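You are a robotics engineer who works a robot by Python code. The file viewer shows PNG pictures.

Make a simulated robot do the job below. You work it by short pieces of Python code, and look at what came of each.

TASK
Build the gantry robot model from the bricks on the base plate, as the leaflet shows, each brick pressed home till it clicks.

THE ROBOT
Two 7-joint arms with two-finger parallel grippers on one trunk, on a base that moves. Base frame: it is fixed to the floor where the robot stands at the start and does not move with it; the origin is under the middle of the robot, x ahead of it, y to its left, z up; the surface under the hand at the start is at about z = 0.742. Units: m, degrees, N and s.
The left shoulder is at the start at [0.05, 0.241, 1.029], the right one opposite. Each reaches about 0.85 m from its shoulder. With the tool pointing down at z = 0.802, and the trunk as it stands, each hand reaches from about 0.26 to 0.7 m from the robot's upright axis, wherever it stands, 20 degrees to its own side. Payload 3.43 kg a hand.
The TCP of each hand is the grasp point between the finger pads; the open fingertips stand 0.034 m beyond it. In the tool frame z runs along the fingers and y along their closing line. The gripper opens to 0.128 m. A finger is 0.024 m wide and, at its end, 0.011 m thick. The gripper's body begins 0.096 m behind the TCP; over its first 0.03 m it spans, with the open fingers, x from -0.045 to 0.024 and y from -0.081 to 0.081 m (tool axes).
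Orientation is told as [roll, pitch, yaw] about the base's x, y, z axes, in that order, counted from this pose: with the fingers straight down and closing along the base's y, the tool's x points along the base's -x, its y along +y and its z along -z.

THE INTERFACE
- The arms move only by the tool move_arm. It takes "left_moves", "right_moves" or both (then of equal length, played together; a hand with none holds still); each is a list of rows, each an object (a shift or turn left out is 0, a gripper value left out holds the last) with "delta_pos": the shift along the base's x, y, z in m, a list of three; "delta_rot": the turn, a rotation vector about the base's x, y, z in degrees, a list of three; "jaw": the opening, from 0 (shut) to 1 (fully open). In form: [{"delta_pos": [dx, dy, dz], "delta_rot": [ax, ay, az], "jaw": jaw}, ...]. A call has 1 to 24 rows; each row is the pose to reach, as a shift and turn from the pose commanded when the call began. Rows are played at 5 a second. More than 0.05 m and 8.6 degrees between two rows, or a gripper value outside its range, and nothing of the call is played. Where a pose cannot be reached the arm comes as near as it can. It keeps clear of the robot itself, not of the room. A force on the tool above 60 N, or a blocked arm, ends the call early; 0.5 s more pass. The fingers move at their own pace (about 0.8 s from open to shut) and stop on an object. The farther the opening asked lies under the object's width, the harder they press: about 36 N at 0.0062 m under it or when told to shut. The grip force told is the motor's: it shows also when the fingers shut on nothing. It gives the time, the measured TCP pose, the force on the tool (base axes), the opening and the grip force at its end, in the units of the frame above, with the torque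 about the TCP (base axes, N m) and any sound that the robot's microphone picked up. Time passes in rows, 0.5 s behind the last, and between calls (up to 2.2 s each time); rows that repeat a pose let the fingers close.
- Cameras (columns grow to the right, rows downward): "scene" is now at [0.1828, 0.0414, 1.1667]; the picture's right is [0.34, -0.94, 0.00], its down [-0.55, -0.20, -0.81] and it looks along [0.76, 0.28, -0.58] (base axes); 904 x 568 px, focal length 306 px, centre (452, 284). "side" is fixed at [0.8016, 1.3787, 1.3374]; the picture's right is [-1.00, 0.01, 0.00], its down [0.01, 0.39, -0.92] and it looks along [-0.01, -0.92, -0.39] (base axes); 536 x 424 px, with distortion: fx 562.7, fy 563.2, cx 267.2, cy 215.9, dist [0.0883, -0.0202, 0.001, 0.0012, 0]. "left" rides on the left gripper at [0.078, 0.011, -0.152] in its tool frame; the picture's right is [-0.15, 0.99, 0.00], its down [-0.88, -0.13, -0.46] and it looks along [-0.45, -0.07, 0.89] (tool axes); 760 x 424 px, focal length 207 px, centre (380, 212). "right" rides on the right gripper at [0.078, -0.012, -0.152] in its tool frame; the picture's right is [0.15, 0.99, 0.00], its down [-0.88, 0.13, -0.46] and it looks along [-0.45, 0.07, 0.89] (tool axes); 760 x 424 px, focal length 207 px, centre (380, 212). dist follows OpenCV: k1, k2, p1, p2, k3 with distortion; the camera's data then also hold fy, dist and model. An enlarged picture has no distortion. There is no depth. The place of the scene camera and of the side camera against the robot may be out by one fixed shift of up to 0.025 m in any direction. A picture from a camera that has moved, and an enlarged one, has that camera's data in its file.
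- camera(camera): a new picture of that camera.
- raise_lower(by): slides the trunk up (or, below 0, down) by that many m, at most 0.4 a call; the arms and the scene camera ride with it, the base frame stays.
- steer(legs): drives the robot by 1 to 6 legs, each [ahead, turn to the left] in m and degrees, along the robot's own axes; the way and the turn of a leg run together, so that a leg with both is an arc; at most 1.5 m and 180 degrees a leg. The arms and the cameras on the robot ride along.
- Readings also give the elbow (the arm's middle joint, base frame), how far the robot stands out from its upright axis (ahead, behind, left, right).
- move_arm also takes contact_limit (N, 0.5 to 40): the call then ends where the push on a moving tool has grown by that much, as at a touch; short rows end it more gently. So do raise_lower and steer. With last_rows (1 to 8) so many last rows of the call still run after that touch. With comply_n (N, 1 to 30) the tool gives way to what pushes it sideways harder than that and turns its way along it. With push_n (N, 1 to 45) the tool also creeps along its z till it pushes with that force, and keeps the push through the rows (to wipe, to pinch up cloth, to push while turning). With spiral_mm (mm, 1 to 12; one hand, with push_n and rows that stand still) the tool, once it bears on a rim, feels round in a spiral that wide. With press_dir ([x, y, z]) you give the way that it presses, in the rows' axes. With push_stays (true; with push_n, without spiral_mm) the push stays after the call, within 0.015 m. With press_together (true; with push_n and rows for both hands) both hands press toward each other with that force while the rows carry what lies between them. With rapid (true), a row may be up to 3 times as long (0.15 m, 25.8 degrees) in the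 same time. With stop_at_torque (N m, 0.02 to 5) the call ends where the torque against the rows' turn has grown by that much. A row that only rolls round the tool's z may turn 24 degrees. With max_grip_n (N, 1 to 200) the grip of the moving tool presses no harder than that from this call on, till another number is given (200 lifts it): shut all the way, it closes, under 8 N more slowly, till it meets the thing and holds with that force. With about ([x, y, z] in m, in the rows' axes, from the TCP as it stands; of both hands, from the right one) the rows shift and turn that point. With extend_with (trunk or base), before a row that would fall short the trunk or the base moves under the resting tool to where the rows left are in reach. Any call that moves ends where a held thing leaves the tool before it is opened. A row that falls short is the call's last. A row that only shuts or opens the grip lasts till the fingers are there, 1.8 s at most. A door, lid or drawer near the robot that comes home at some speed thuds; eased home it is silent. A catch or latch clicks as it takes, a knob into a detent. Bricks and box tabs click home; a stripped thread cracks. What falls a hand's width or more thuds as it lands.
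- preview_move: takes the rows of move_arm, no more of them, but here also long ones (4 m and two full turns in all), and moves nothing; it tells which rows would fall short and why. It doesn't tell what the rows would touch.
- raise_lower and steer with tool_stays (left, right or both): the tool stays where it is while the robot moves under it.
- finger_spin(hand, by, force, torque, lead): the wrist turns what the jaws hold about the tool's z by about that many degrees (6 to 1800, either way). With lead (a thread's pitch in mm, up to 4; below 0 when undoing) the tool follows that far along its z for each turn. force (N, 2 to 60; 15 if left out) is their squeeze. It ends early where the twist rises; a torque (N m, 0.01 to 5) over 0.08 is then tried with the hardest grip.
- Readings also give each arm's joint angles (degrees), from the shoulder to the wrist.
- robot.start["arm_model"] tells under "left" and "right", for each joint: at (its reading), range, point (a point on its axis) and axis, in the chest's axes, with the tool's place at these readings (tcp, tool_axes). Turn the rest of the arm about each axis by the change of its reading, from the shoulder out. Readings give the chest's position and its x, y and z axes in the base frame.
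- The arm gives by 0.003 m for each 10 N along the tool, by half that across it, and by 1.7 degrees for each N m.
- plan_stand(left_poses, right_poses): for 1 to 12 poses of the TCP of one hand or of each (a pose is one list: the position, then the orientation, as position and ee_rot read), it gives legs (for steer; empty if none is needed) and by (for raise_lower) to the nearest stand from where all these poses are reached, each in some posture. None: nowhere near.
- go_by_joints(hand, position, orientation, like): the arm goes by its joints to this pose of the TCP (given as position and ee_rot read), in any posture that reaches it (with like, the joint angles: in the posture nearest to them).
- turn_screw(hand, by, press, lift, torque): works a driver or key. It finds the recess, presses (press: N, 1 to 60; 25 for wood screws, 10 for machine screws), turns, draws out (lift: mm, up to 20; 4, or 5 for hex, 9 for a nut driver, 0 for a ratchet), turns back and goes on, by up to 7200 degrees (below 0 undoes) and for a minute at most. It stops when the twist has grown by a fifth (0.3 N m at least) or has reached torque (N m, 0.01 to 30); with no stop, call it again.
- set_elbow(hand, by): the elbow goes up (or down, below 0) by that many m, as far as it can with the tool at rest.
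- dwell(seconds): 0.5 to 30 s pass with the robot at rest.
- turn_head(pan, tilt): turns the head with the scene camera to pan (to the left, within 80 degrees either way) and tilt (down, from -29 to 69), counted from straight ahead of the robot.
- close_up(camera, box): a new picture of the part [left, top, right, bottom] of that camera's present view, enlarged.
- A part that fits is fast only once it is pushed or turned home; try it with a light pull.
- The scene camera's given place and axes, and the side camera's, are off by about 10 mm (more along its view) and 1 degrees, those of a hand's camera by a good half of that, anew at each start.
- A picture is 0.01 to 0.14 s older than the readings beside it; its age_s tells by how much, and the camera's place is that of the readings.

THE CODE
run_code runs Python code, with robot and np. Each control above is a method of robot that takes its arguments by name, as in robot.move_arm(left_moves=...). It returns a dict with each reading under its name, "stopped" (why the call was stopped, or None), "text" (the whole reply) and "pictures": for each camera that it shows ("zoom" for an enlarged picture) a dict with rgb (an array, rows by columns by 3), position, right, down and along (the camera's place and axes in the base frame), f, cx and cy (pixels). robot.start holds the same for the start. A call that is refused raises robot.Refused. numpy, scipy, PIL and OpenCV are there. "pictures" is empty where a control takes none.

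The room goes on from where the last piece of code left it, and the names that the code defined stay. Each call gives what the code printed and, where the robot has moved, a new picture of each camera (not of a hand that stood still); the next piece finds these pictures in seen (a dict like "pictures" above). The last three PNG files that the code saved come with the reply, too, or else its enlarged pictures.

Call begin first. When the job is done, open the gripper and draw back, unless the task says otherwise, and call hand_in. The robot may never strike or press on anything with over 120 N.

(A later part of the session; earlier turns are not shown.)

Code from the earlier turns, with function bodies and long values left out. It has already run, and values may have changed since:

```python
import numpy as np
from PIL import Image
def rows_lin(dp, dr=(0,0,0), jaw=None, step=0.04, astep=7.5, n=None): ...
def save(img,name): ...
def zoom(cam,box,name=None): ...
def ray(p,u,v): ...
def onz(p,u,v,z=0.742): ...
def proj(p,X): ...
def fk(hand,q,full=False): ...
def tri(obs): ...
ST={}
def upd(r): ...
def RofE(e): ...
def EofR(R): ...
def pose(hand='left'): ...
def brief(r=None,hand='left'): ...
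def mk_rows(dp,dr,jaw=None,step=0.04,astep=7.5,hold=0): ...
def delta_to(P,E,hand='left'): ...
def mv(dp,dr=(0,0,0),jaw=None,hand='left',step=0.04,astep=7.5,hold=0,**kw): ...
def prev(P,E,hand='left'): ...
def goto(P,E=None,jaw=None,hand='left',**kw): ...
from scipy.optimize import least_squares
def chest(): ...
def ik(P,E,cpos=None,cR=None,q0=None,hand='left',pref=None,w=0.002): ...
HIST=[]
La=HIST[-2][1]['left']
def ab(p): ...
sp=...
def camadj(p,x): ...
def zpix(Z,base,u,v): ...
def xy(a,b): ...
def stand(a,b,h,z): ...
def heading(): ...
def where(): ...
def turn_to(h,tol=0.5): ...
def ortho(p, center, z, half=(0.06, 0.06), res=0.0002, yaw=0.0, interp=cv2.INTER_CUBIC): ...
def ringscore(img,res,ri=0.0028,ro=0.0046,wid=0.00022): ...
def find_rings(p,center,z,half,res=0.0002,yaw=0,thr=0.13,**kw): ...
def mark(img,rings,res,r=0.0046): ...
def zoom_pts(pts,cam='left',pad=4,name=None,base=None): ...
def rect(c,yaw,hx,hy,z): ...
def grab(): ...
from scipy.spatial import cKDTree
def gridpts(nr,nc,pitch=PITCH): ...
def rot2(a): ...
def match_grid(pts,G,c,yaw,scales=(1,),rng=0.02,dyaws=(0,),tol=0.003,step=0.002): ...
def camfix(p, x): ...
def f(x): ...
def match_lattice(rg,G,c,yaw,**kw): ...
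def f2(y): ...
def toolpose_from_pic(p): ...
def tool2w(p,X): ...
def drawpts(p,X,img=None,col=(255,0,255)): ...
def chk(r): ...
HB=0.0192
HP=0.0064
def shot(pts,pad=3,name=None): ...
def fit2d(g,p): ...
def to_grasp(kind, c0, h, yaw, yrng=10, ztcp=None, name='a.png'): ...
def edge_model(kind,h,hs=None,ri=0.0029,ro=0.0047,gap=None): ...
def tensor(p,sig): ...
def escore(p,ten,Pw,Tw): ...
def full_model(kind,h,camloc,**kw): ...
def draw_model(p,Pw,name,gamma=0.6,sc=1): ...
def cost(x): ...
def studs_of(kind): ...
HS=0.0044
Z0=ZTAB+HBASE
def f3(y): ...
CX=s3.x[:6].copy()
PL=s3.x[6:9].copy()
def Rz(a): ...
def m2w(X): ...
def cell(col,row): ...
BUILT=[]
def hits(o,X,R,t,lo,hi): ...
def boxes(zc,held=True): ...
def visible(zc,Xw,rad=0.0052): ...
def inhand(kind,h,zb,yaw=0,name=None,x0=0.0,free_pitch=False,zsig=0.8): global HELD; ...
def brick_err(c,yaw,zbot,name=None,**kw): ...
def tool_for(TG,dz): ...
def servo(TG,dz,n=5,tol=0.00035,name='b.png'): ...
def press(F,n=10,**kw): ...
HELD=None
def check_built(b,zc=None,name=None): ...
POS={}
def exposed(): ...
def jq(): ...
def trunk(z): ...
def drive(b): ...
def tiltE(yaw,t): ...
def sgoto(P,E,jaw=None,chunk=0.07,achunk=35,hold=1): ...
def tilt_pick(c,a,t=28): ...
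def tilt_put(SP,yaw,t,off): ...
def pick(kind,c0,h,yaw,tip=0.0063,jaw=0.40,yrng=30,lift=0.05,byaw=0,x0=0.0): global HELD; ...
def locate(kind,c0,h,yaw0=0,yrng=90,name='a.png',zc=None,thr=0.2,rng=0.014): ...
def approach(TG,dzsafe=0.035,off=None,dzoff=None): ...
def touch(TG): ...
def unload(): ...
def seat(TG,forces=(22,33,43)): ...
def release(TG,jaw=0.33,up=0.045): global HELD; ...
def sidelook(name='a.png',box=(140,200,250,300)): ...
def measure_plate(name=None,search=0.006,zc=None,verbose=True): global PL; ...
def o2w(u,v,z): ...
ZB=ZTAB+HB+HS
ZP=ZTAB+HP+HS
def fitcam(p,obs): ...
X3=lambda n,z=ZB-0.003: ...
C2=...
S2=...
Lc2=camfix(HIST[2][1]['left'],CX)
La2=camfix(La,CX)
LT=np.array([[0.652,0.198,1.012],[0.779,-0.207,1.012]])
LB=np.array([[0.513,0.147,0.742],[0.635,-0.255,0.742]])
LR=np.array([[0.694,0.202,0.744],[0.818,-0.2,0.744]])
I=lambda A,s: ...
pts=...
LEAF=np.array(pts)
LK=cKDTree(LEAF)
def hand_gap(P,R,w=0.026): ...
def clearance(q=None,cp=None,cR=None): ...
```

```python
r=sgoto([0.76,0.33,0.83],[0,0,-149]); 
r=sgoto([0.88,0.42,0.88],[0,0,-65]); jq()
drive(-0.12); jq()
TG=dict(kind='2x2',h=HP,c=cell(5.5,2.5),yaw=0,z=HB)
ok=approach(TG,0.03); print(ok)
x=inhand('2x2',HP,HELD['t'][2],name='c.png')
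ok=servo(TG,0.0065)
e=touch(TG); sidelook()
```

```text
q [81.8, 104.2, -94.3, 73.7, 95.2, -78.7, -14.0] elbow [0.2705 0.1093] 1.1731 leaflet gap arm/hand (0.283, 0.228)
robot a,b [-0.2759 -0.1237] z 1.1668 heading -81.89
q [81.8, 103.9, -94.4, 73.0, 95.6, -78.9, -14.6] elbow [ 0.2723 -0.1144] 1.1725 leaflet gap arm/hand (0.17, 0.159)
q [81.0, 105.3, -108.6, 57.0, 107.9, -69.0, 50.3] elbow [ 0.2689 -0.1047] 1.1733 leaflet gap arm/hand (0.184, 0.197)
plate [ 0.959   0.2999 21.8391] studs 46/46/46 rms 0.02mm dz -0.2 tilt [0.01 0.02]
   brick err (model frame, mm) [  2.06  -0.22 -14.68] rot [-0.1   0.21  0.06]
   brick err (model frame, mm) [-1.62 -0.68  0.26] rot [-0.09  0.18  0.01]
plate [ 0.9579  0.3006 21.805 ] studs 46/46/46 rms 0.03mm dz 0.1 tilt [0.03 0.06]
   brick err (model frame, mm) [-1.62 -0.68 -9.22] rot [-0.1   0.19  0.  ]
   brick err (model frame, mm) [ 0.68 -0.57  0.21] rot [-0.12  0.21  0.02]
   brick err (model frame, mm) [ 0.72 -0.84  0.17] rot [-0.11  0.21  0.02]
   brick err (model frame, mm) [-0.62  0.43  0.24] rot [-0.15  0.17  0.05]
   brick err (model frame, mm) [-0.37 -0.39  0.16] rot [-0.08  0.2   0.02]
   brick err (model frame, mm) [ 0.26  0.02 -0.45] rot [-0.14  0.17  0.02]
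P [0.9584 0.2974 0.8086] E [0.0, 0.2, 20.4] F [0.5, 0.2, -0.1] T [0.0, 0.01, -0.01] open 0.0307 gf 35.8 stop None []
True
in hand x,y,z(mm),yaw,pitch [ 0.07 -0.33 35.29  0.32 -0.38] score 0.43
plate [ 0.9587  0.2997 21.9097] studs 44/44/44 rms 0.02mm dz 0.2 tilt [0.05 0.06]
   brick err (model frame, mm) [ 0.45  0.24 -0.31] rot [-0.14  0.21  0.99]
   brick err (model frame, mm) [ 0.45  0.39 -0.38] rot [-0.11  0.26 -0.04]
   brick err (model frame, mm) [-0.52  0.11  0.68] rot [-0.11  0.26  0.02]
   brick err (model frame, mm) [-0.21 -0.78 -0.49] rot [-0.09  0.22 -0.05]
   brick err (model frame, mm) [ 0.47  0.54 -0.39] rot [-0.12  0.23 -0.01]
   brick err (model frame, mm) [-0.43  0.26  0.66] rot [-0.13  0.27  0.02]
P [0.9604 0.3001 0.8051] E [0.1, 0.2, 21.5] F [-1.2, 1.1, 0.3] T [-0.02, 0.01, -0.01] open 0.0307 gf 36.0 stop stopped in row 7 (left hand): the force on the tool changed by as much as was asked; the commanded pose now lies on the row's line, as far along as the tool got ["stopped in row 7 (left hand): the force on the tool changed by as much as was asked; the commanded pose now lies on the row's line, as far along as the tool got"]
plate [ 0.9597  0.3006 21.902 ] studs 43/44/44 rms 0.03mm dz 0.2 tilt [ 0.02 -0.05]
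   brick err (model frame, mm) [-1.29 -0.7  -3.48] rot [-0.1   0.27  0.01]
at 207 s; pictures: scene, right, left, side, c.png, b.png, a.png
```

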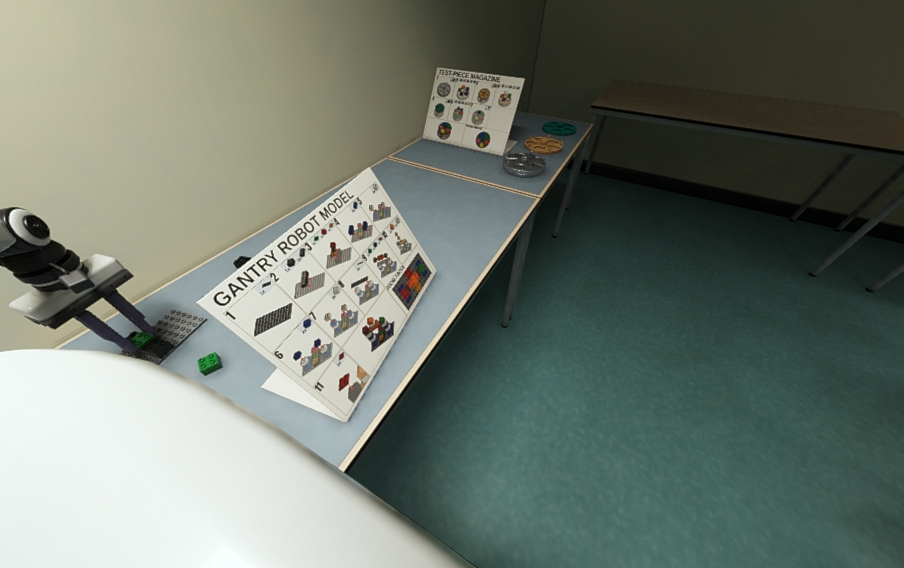

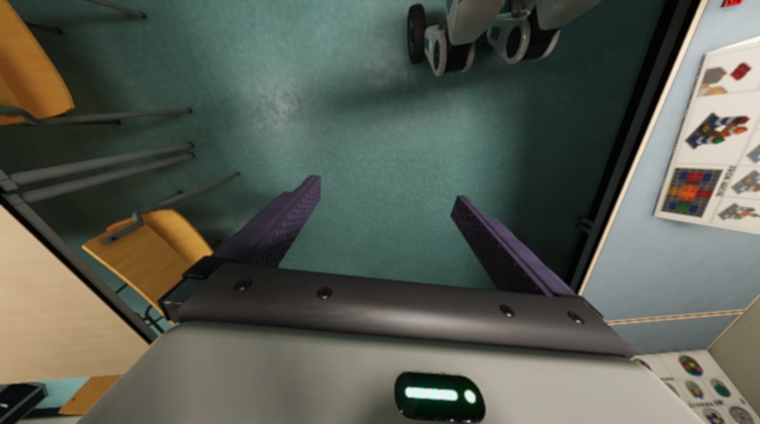

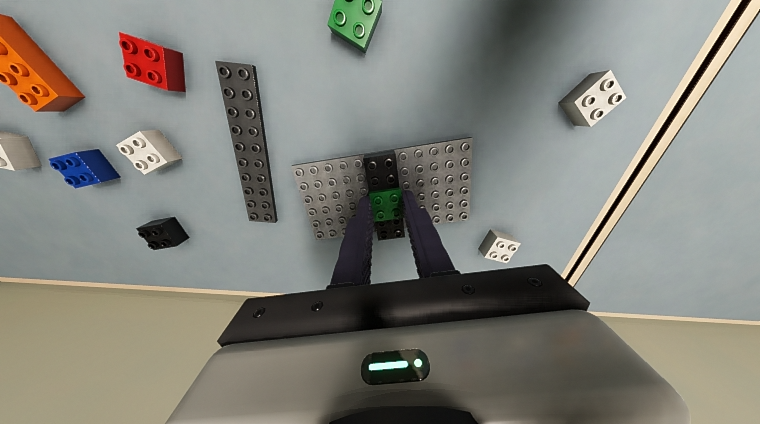

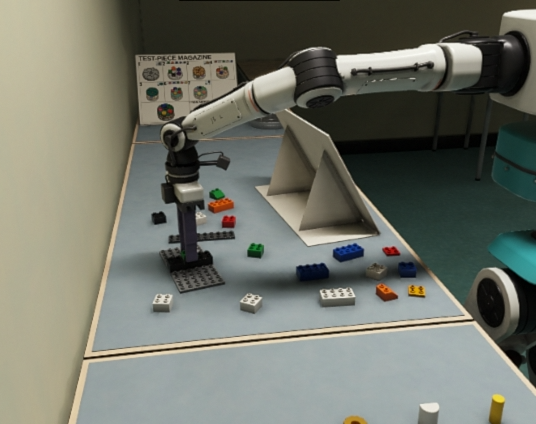

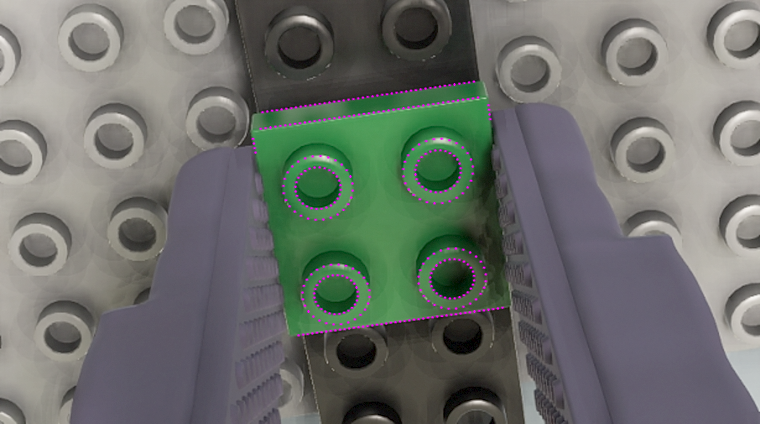

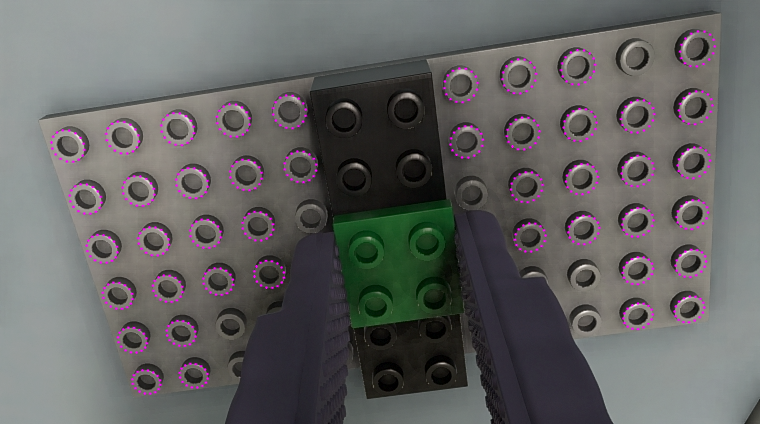

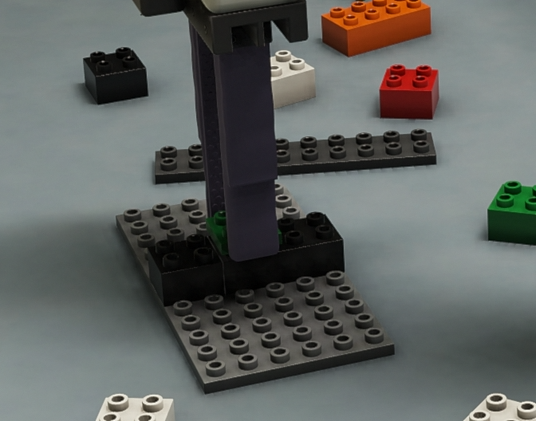

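```python
def settle(TG,e,n=5,tol=0.0006):
    for i in range(n):
        if np.hypot(e[0],e[1])<tol and e[2]>-0.0039: break
        d=Rz(PL[2])@np.r_[e[:2]*0.8,0]
        mv(d+[0,0,0.0002],hold=1)
        r=mv([0,0,-0.004],step=0.0006,contact_limit=3)
        dp,dr,e,rv=brick_err(TG['c'],TG['yaw'],TG['z'],'b.png',verbose=False); print('     F',ST['left_ft_force'])
    return e
e=settle(TG,e)
x=inhand('2x2',HP,HELD['t'][2],name='c.png')
dp,dr,e,rv=brick_err(TG['c'],TG['yaw'],TG['z'],'b.png')
```

```text
brick err (model frame, mm) [ 0.35 -0.53 -3.4 ] rot [-0.14  0.28 -0.01]
     F [0.6, -0.2, 1.1]
   brick err (model frame, mm) [ 0.41 -0.24 -3.41] rot [-0.12  0.27  0.  ]
     F [-0.6, 0.0, 0.9]
in hand x,y,z(mm),yaw,pitch [ 0.1  -0.35 35.12  0.34 -0.41] score 0.43
plate [ 0.9597  0.3002 21.8268] studs 43/43/43 rms 0.02mm dz 0.8 tilt [-0.01 -0.03]
   brick err (model frame, mm) [ 0.44 -0.21 -3.58] rot [-0.13  0.3  -0.01]
at 211 s; pictures: scene, side, c.png, b.png
```

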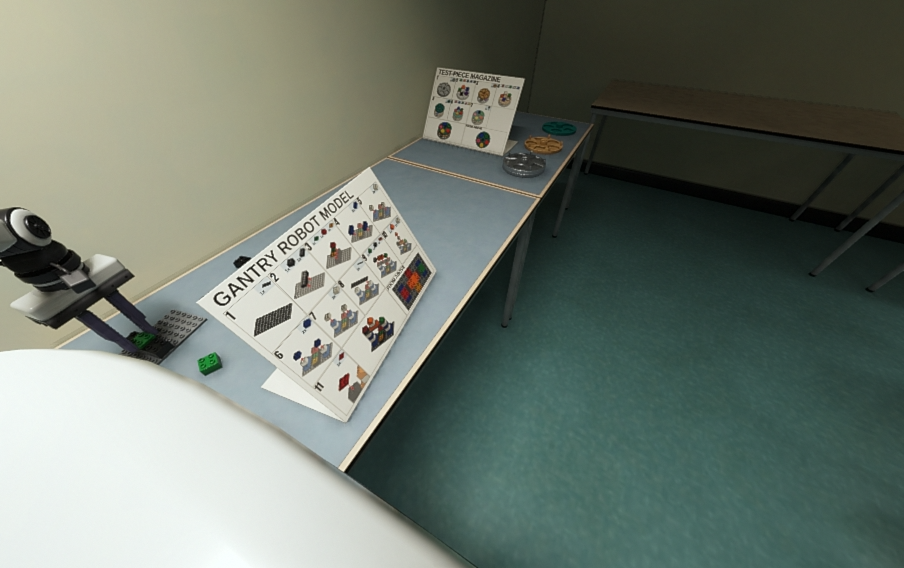

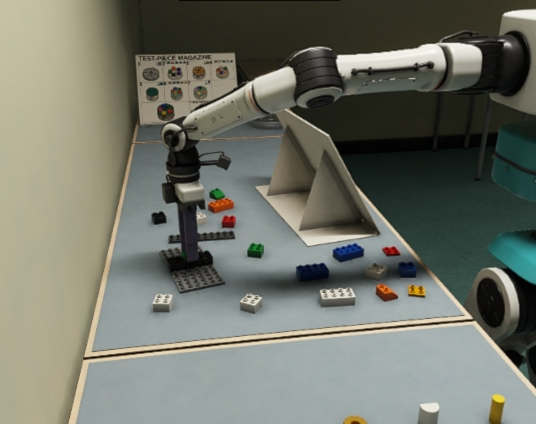

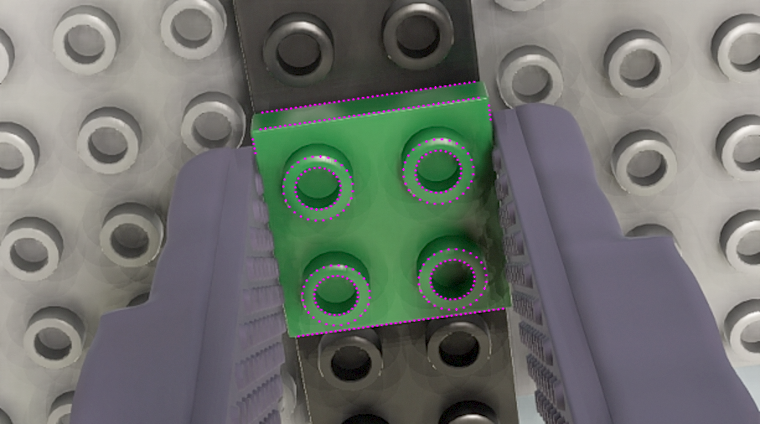

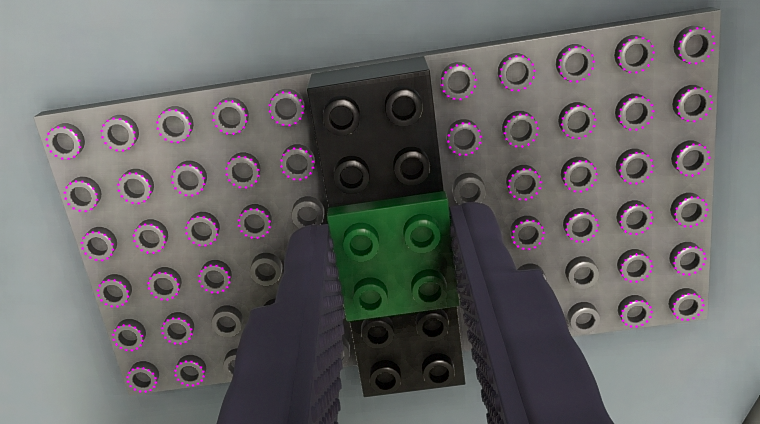

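```python
cl,e=seat(TG); print('click',cl)
if cl and abs(e[2])<0.0012: release(TG)
sidelook()
```

```text
P [0.959  0.2977 0.8059] E [-0.1, -0.2, 21.7] F [-4.2, 1.0, 21.8] T [0.1, -0.17, 0.06] open 0.0307 gf 36.1 stop None []
   brick err (model frame, mm) [ 0.32 -0.03 -3.34] rot [ 0.02  0.71 -0.23]
P [0.9589 0.298  0.8012] E [0.0, 0.1, 21.7] F [0.0, 2.1, 33.5] T [0.07, 0.21, -0.08] open 0.0307 gf 35.7 stop None ['heard: click']
   brick err (model frame, mm) [-0.57  0.05  0.86] rot [ 0.07  0.32 -0.16]
unloaded [-0.43 -0.12  2.29]
click True
P [0.9599 0.2991 0.8004] E [-0.2, 0.6, 21.6] F [-0.1, -0.7, -0.7] T [-0.03, 0.0, 0.03] open 0.0426 gf 0.0 stop None []
P [0.9595 0.2993 0.8449] E [-0.2, 0.6, 21.6] F [-0.6, -0.1, 0.1] T [0.0, -0.02, -0.03] open 0.0426 gf 0.1 stop None []
plate [ 0.9586  0.2996 21.8548] studs 50/50/50 rms 0.05mm dz 0.4 tilt [-0.01  0.05]
height off by 0.50 mm, score 0.44
at 224 s; pictures: scene, left, side, b.png, a.png
```

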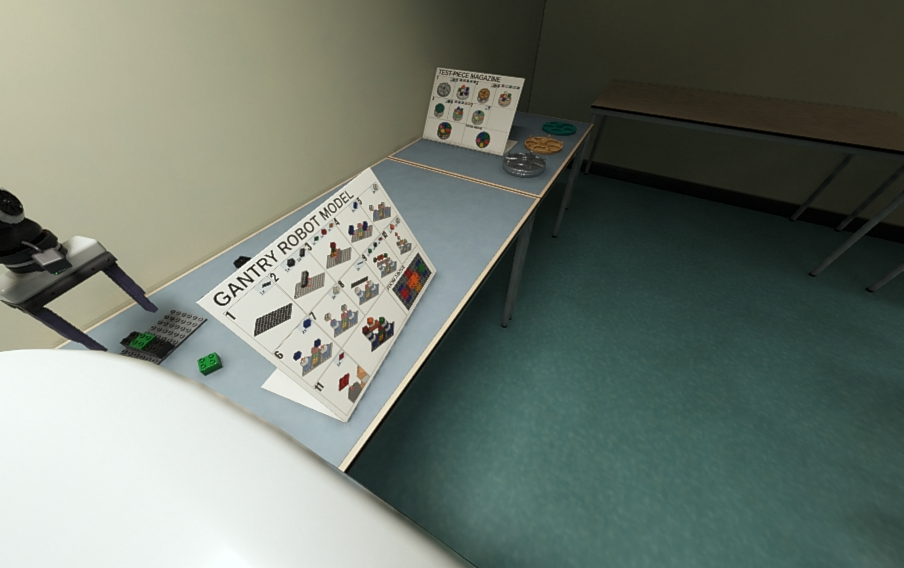

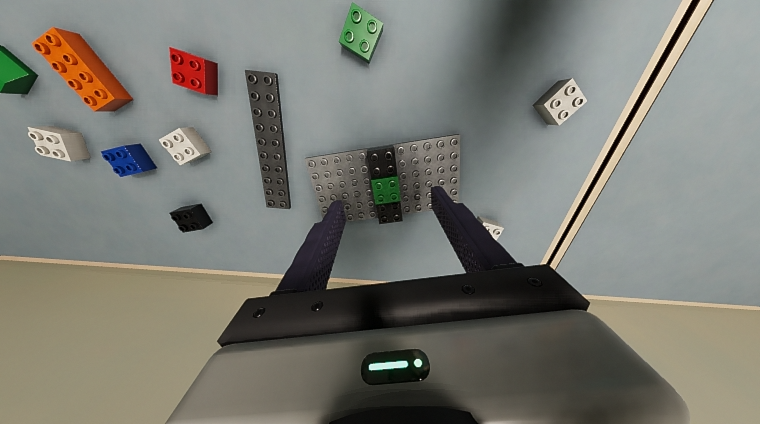

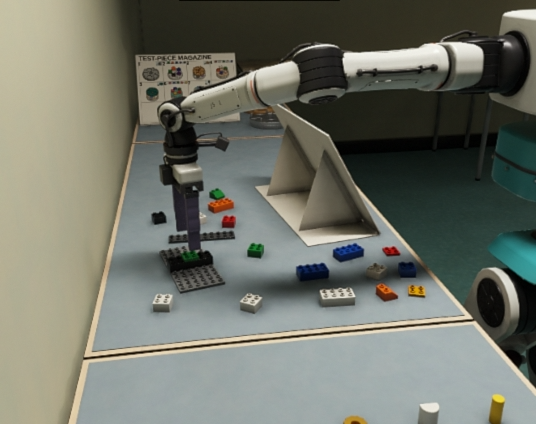

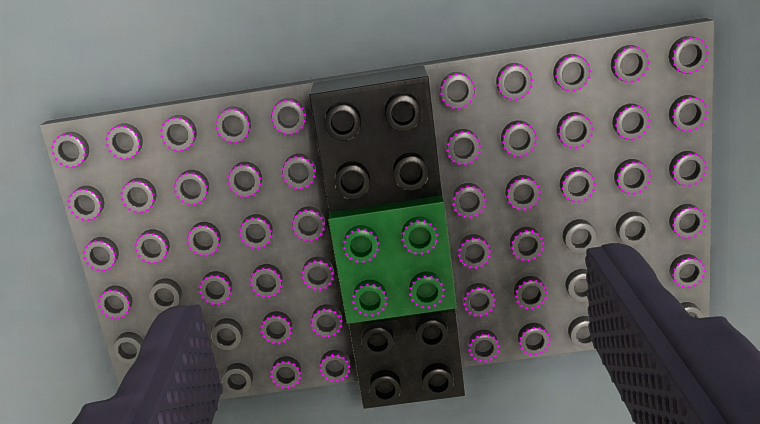

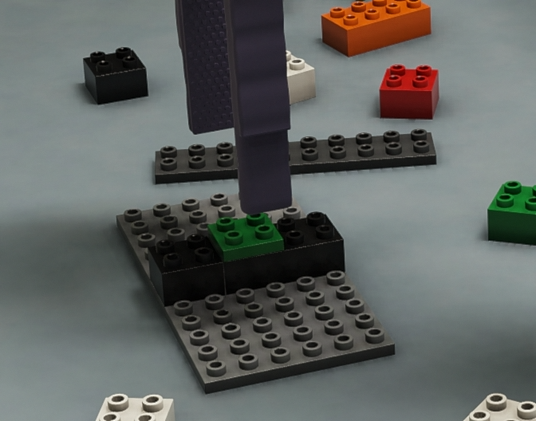

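```python
_inhand0=inhand
def inhand(*a,**k):
    x=_inhand0(*a,**k); HELD['t']=HELD['t']+[0.00025,0,0]; return x
def ztravel():
    top=max([b['z']+b['h'] for b in BUILT])+HS+Z0
    return max(0.86,top+0.041+0.03)
def go_far(b,yaw):
    p=pose()[0]; z=max(ztravel(),p[2]); sgoto([p[0],p[1],z],[0,0,ST['left_ee_rot'][2]],jaw=0.4)
    trunk(1.225); drive(b); jq()
def go_build():
    cp,cR=chest(); p=cp+cR@[0.15,0.745,0]; z=ztravel()+(cp[2]-1.16)
    q=pose()[0]; 
    if q[2]<z-0.02: sgoto([q[0]+0.01,q[1],min(z,0.90)],[0,0,ST['left_ee_rot'][2]])
    sgoto([p[0],p[1],z],[0,0,np.clip(ST['left_ee_rot'][2],-90,40)])
    drive(-0.12); trunk(1.16); jq()
for y in(-2,-92): print(y,[hand_gap(np.r_[POS['red'],z],RofE([0,0,y])) for z in(0.78,0.82,0.87)])
go_far(-0.27,-92)
r=sgoto([POS['red'][0]+0.01,POS['red'][1],0.88],[0,0,-92]); jq()
r=sgoto([POS['red'][0],POS['red'][1],0.82],[0,0,-92]); jq()
x=pick('2x2',POS['red'],HB,-92)
```

```text
-2 [(np.float64(0.06), 'cam'), (np.float64(0.058), 'cam'), (np.float64(0.058), 'cam')]
-92 [(np.float64(0.094), 'fing'), (np.float64(0.097), 'body'), (np.float64(0.094), 'body')]
robot a,b [-0.2755 -0.266 ] z 1.2259 heading -81.98
q [79.9, 107.0, -101.7, 58.4, 104.0, -73.5, 52.6] elbow [ 0.2668 -0.2408] 1.2354 leaflet gap arm/hand (0.162, 0.177)
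q [79.2, 109.5, -103.6, 84.8, 96.0, -66.8, -36.5] elbow [ 0.2645 -0.2271] 1.2309 leaflet gap arm/hand (0.152, 0.102)
q [77.1, 104.1, -113.7, 82.1, 99.4, -54.8, -35.7] elbow [ 0.2721 -0.2553] 1.2266 leaflet gap arm/hand (0.125, 0.096)
locate 2x2 [884.6  77.3 741.3 -94.9] score 0.47
locate 2x2 [883.4  77.5 741.  -95. ] score 0.47
P [0.8848 0.0767 0.7807] E [-0.3, -0.1, -94.9] F [0.9, 0.6, 0.5] T [-0.02, 0.0, -0.03] open 0.0305 gf 35.8 stop None []
P [0.884  0.077  0.8316] E [-0.3, -0.1, -94.9] F [-0.3, 0.4, -0.4] T [-0.03, -0.01, 0.0] open 0.0305 gf 36.3 stop None []
q [75.9, 104.9, -109.5, 82.0, 99.7, -58.0, -39.4] elbow [ 0.2674 -0.2533] 1.2214 leaflet gap arm/hand (0.131, 0.099)
in hand x,y,z(mm),yaw,pitch [ 0.01 -0.36 40.1   0.2  -0.16] score 0.46
at 240 s; pictures: scene, right, left, side, a.png, c.png
```

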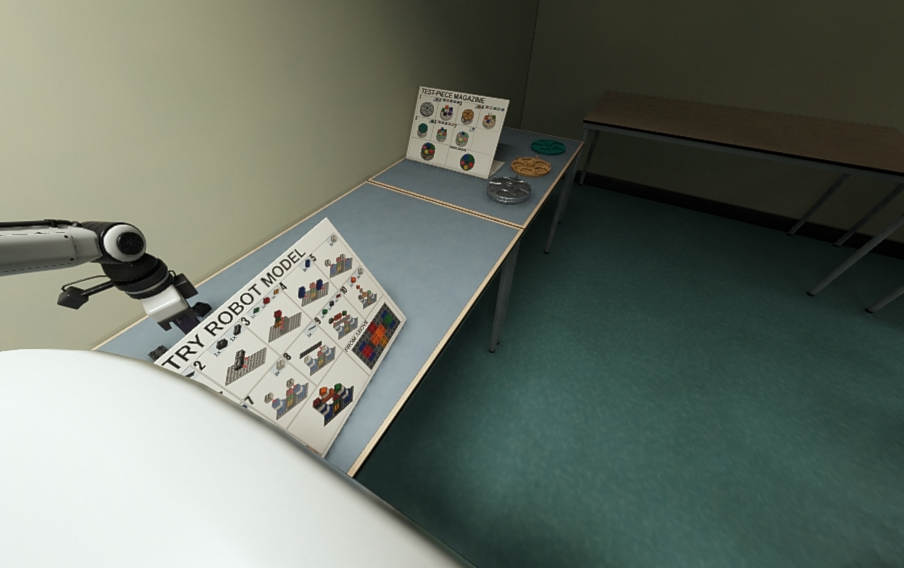

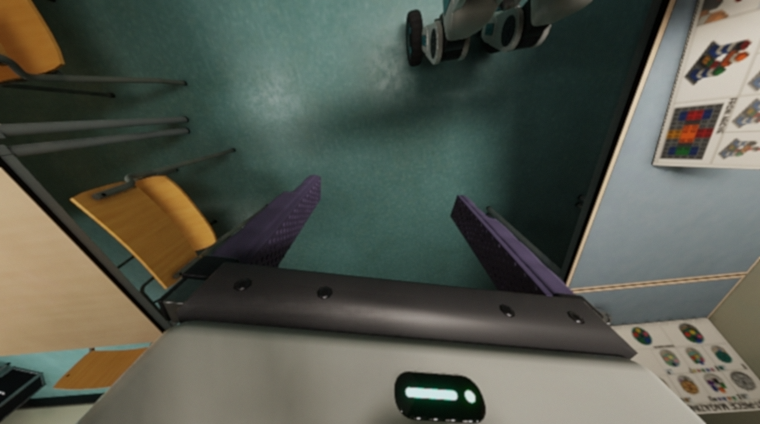

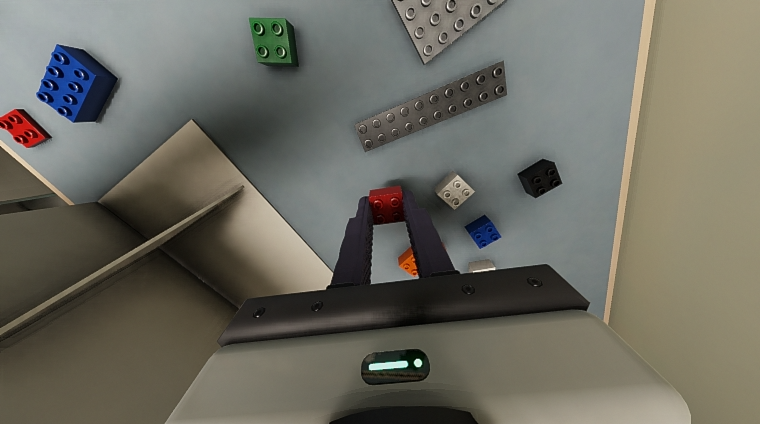

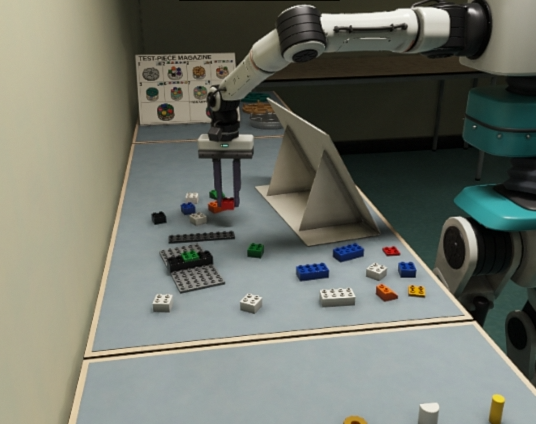

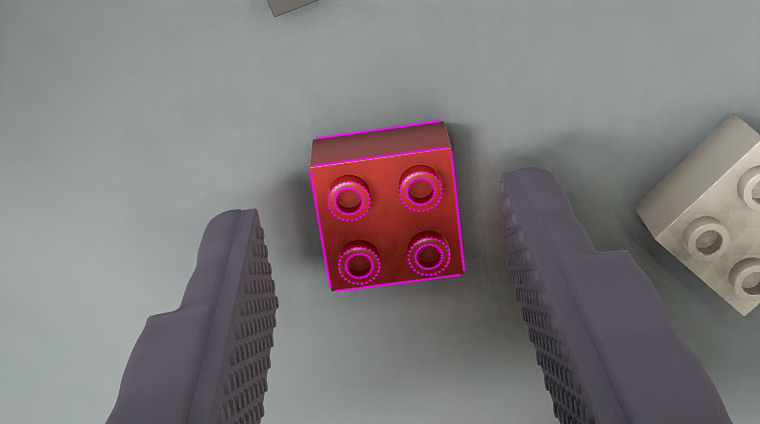

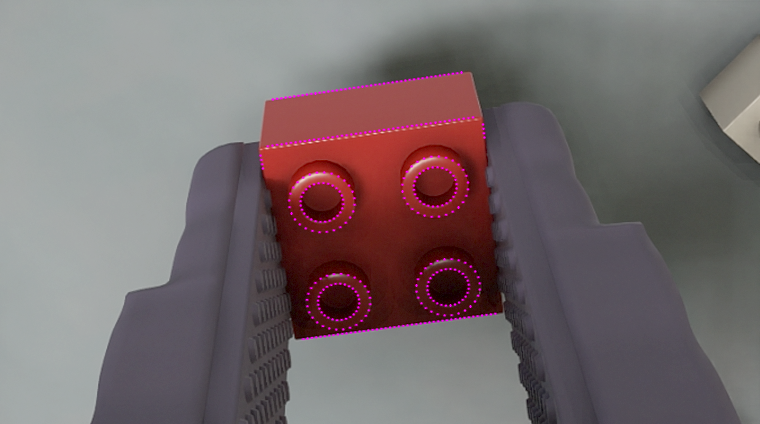

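```python
def reinhand(name='c.png'):
    H=HELD; return inhand(H['kind'],H['h'],H['t'][2],yaw=H['yaw'],name=name,x0=H['t'][0])
def approach(TG,dzsafe=0.035,off=None,dzoff=None):
    off=np.zeros(2) if off is None else np.array(off)
    T2=dict(TG,c=TG['c']+off)
    P,E=tool_for(T2,dzsafe); zc=max(P[2],ST['left_position'][2])
    if zc>ST['left_position'][2]+0.005: mv([0,0,zc-ST['left_position'][2]])
    sgoto([P[0],P[1],zc],E)
    if zc-P[2]>0.004: sgoto(P,E)
    jq(); reinhand()
    top=dzoff or 0.016
    servo(T2,top,n=2,tol=0.0006)
    for dz in ([top-0.004,0.0095,0.0075,0.0058] if top>0.016 else [0.012,0.0095,0.0075,0.0058]):
        k=1.0 if dz>0.009 or top<=0.016 else 0.6
        if dz<0.006: k=0.3
        dp,dr,e,rv=brick_err(TG['c']+off*k,TG['yaw'],TG['z']+dz,None,verbose=False)
        if abs(rv[2])<0.35 and np.hypot(rv[0],rv[1])<0.55: dp=Rz(PL[2])@e; dr=np.zeros(3)
        r=mv(dp*[0.7,0.7,1],dr*0.7,step=0.003,hold=1,contact_limit=4)
        if r['stopped']: brief(r); break
def place(TG,forces=(24,34,43),**kw):
    approach(TG,**kw); e=touch(TG); e=settle(TG,e,tol=0.0005)
    if np.hypot(e[0],e[1])>0.0008 or e[2]<-0.0046: print('NOT ALIGNED'); return False
    cl,e=seat(TG,forces); print('click',cl)
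    if cl and abs(e[2])<0.0015: release(TG); return True
    return False
go_build()
TG=dict(kind='2x2',h=HB,c=cell(5.5,4.5),yaw=0,z=HB)
print(place(TG,off=[0.001,0])); sidelook()
```

```text
robot a,b [-0.2757 -0.1188] z 1.2165 heading -82.19
q [77.0, 111.7, -98.6, 70.9, 101.7, -72.1, -51.0] elbow [ 0.261  -0.0755] 1.179 leaflet gap arm/hand (0.202, 0.2)
q [69.4, 99.4, -102.4, 41.5, 117.9, -71.8, 40.7] elbow [ 0.2735 -0.1375] 1.1615 leaflet gap arm/hand (0.165, 0.232)
in hand x,y,z(mm),yaw,pitch [ 0.06 -0.35 40.1   0.19 -0.15] score 0.47
plate [ 0.958   0.2986 21.8232] studs 57/62/62 rms 0.05mm dz 0.2 tilt [-0.1   0.06]
   brick err (model frame, mm) [ -1.1   -1.77 -19.35] rot [-0.01  0.17  0.22]
   brick err (model frame, mm) [-0.15 -0.59  0.68] rot [-0.18  0.41 -0.13]
   brick err (model frame, mm) [ 0.64  0.75 -0.31] rot [-0.19  0.36 -0.09]
   brick err (model frame, mm) [ 0.62  0.77 -4.32] rot [-0.19  0.36 -0.09]
   brick err (model frame, mm) [-0.52  0.41 -2.48] rot [-0.16  0.36 -0.09]
   brick err (model frame, mm) [-0.16 -0.86 -2.42] rot [-0.18  0.4  -0.12]
   brick err (model frame, mm) [ 0.17  0.98 -1.7 ] rot [-0.19  0.39 -0.1 ]
P [0.9891 0.3125 0.8113] E [0.2, -0.1, 21.9] F [0.1, 0.7, 0.9] T [-0.01, 0.0, 0.0] open 0.0305 gf 36.3 stop stopped in row 6 (left hand): the force on the tool changed by as much as was asked; the commanded pose now lies on the row's line, as far along as the tool got ["stopped in row 6 (left hand): the force on the tool changed by as much as was asked; the commanded pose now lies on the row's line, as far along as the tool got"]
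plate [ 0.9591  0.3001 21.7652] studs 52/62/62 rms 0.05mm dz -0.0 tilt [-0.07  0.16]
   brick err (model frame, mm) [-0.77 -0.84 -3.72] rot [-0.22  0.35 -0.1 ]
   brick err (model frame, mm) [-0.28  0.17 -2.7 ] rot [-0.19  0.38 -0.07]
     F [0.3, 0.6, 1.1]
P [0.9886 0.3115 0.8068] E [-0.1, 0.0, 21.9] F [-3.0, -1.2, 22.6] T [0.1, 0.1, -0.09] open 0.0305 gf 36.2 stop None ['heard: click']
   brick err (model frame, mm) [-0.3   0.16  0.58] rot [ 0.02  0.44 -0.2 ]
unloaded [1.4  0.8  1.95]
click True
P [0.9878 0.3103 0.8059] E [0.0, -0.1, 21.9] F [-0.3, 1.2, -0.8] T [-0.01, -0.04, -0.02] open 0.0422 gf 0.1 stop None []
P [0.9888 0.3105 0.8506] E [0.0, -0.3, 21.7] F [0.6, 0.0, -0.2] T [0.01, 0.01, 0.02] open 0.0422 gf 0.1 stop None []
plate [ 0.9583  0.2984 21.7517] studs 65/67/67 rms 0.06mm dz -0.3 tilt [-0.01  0.08]
height off by 0.25 mm, score 0.42
True
at 269 s; pictures: scene, right, left, side, c.png, b.png, a.png
```

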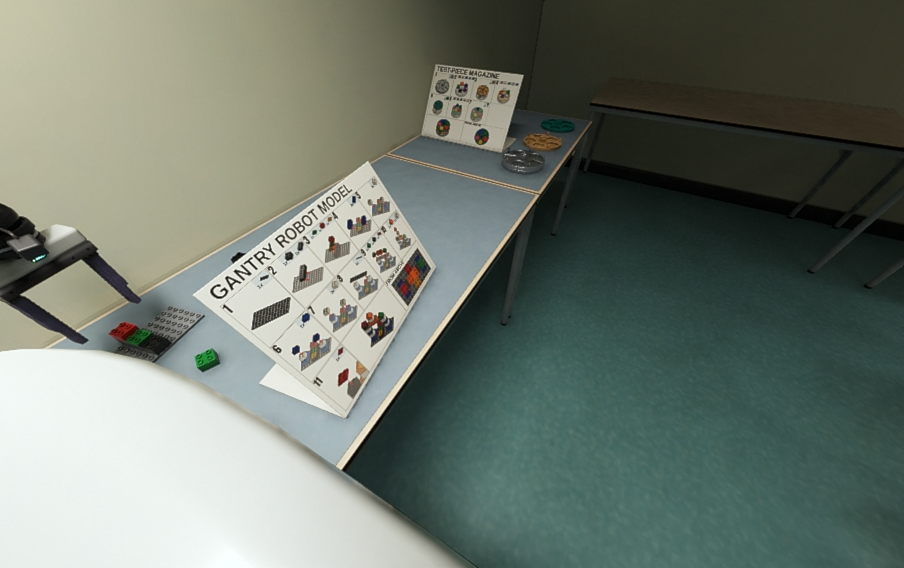

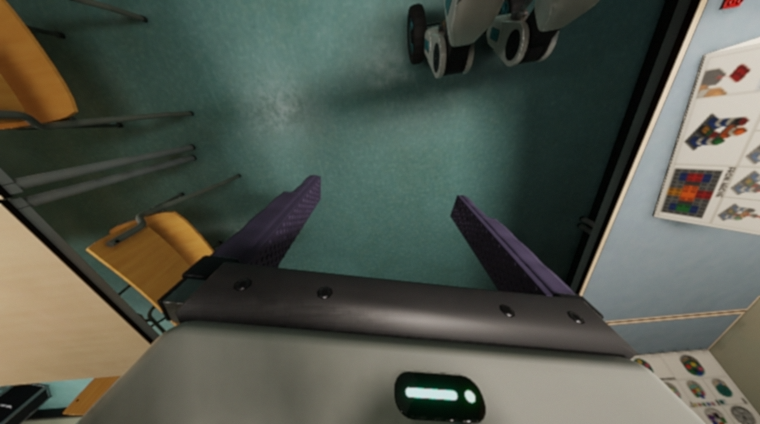

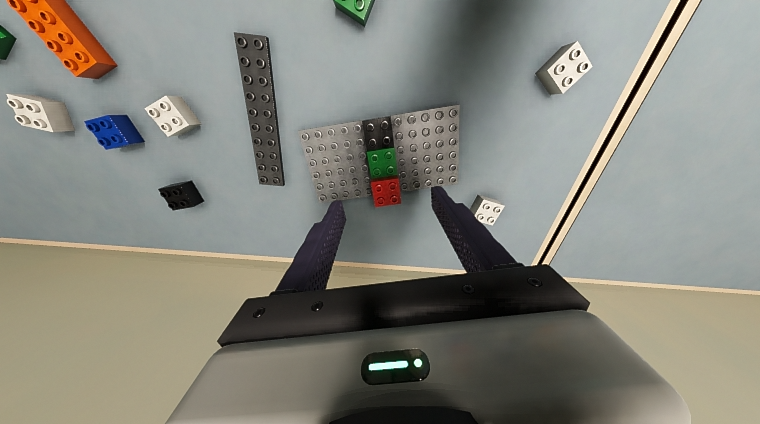

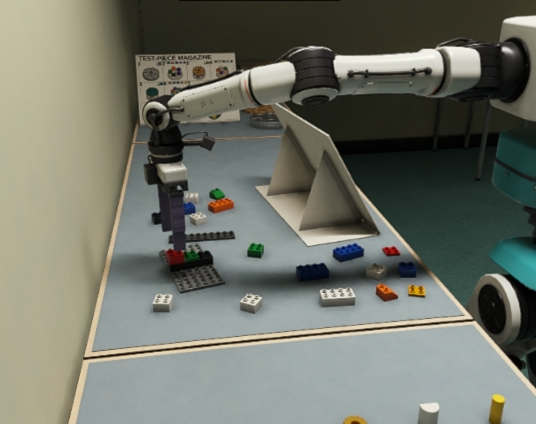

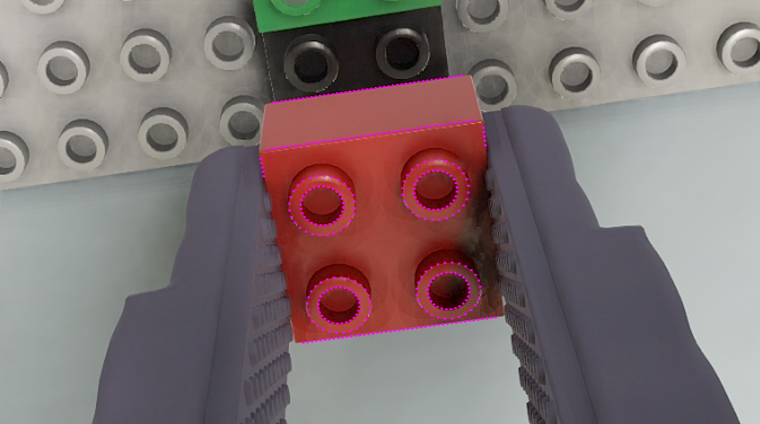

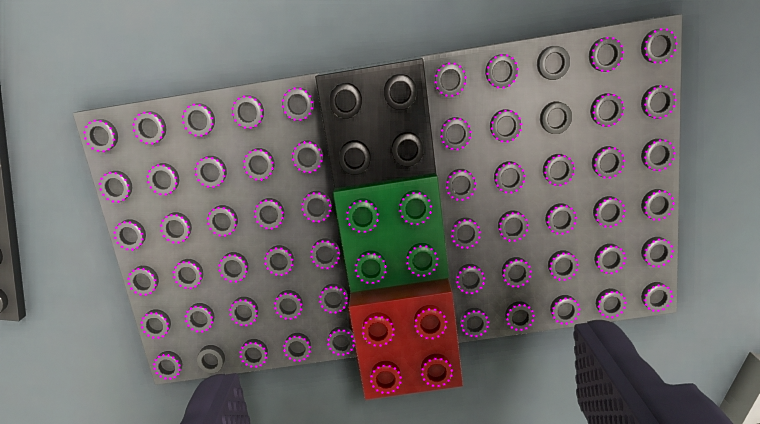

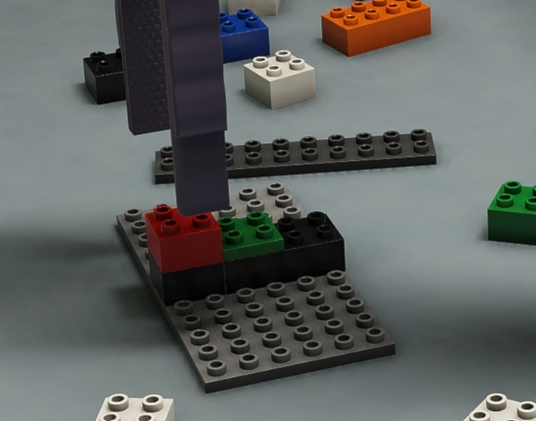

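```python
def inhand(*a,**k):
    x=_inhand0(*a,**k); HELD['t']=HELD['t']+[0.0005,0,0]; return x
def go_near(b):
    p=pose()[0]; z=max(ztravel(),p[2]); sgoto([p[0],p[1],z],[0,0,ST['left_ee_rot'][2]],jaw=0.4)
    cp,cR=chest(); p=cp+cR@[0.17,0.70,0]; sgoto([p[0],p[1],z],[0,0,0])
    drive(b); jq()
go_near(0.30)
r=sgoto([0.62,0.50,0.87],[0,0,-13]); jq()
r=sgoto([POS['yp'][0],POS['yp'][1],0.815],[0,0,-13]); jq()
x=pick('2x2',POS['yp'],HP,-13,tip=0.0013)
```

```text
robot a,b [-0.2766  0.3056] z 1.1569 heading -81.91
q [66.7, 114.9, -90.9, 84.3, 102.7, -69.4, 49.2] elbow [0.2543 0.3634] 1.2015 leaflet gap arm/hand (0.473, 0.427)
q [62.4, 95.5, -73.9, 114.4, 87.6, -78.8, 88.5] elbow [0.2766 0.267 ] 1.1672 leaflet gap arm/hand (0.268, 0.215)
q [60.7, 68.8, -76.7, 111.9, 75.0, -80.7, 112.1] elbow [0.2477 0.1426] 1.1006 leaflet gap arm/hand (0.218, 0.173)
locate 2x2 [494.6 414.9 741.1 -12.5] score 0.45
locate 2x2 [495.6 413.9 741.7 -12.7] score 0.46
P [0.4954 0.4134 0.7779] E [0.2, 0.1, -12.5] F [0.3, 0.8, -0.1] T [0.06, -0.02, -0.01] open 0.0306 gf 36.5 stop None []
P [0.4973 0.4157 0.8279] E [0.2, 0.1, -12.5] F [0.7, -0.9, -0.1] T [-0.03, 0.02, 0.0] open 0.0306 gf 36.2 stop None []
q [61.0, 69.6, -74.5, 113.0, 76.5, -83.2, 112.3] elbow [0.2493 0.1467] 1.1064 leaflet gap arm/hand (0.22, 0.176)
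in hand x,y,z(mm),yaw,pitch [ 0.32 -0.19 35.76  0.8  -0.33] score 0.44
at 286 s; pictures: scene, right, left, side, a.png, c.png
```

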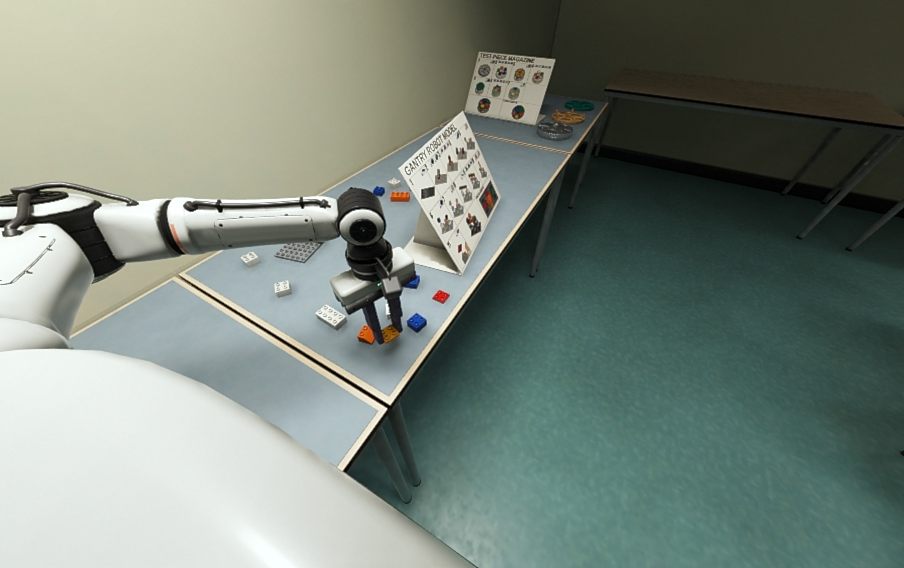

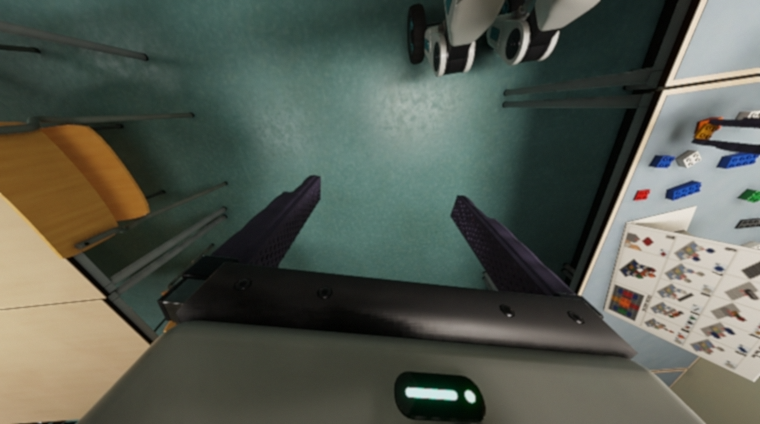

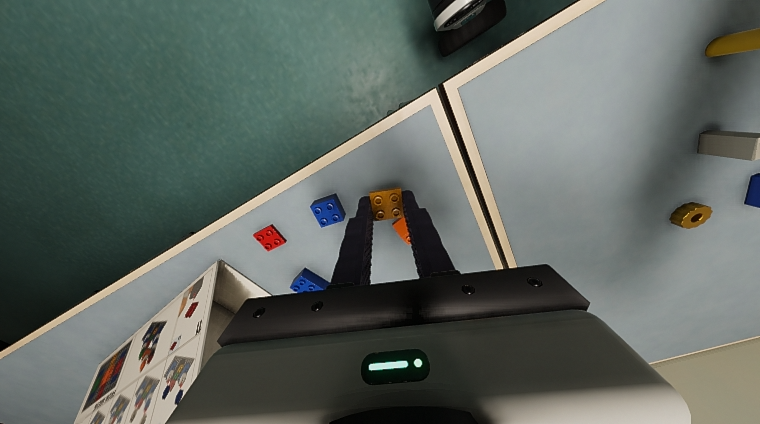

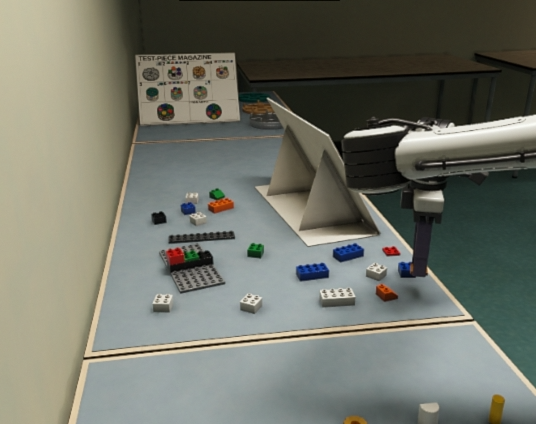

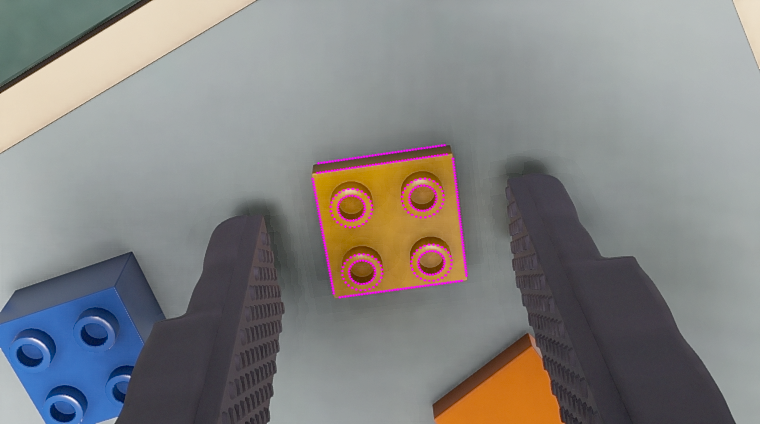

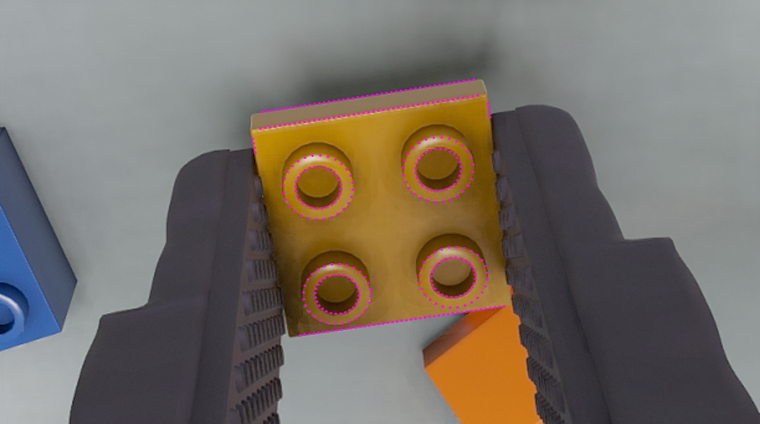

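```python
def ztravel():
    top=max([b['z']+b['h'] for b in BUILT])+HS+Z0
    return max(0.88,top+0.041+0.03)
go_build()
TG=dict(kind='2x2',h=HP,c=cell(5.5,0.5),yaw=0,z=HB)
print(place(TG,off=[-0.001,0])); sidelook()
```

```text
robot a,b [-0.2736  0.0576] z 1.1575 heading -81.69
P [0.9035 0.4682 0.8838] E [-0.2, -0.1, -12.2] F [-0.4, 0.3, 0.5] T [0.01, -0.02, 0.01] open 0.0306 gf 36.0 stop stopped in leg 1: the robot was blocked (the scanner: something stands in the base's way); the commanded pose is now the measured one ['stops so far: 1', "stopped in leg 1: the robot was blocked (the scanner: something stands in the base's way); the commanded pose is now the measured one"]
Traceback (most recent call last):
  File "code67", line 5, in <module>
    go_build()
    ~~~~~~~~^^
  File "code64", line 16, in go_build
    drive(-0.12); trunk(1.16); jq()
    ~~~~~^^^^^^^
  File "code49", line 37, in drive
    if r['stopped']: brief(r); raise RuntimeError('drive stopped')
                               ^^^^^^^^^^^^^^^^^^^^^^^^^^^^^^^^^^^
RuntimeError: drive stopped
at 299 s; pictures: scene, right, left, side
```

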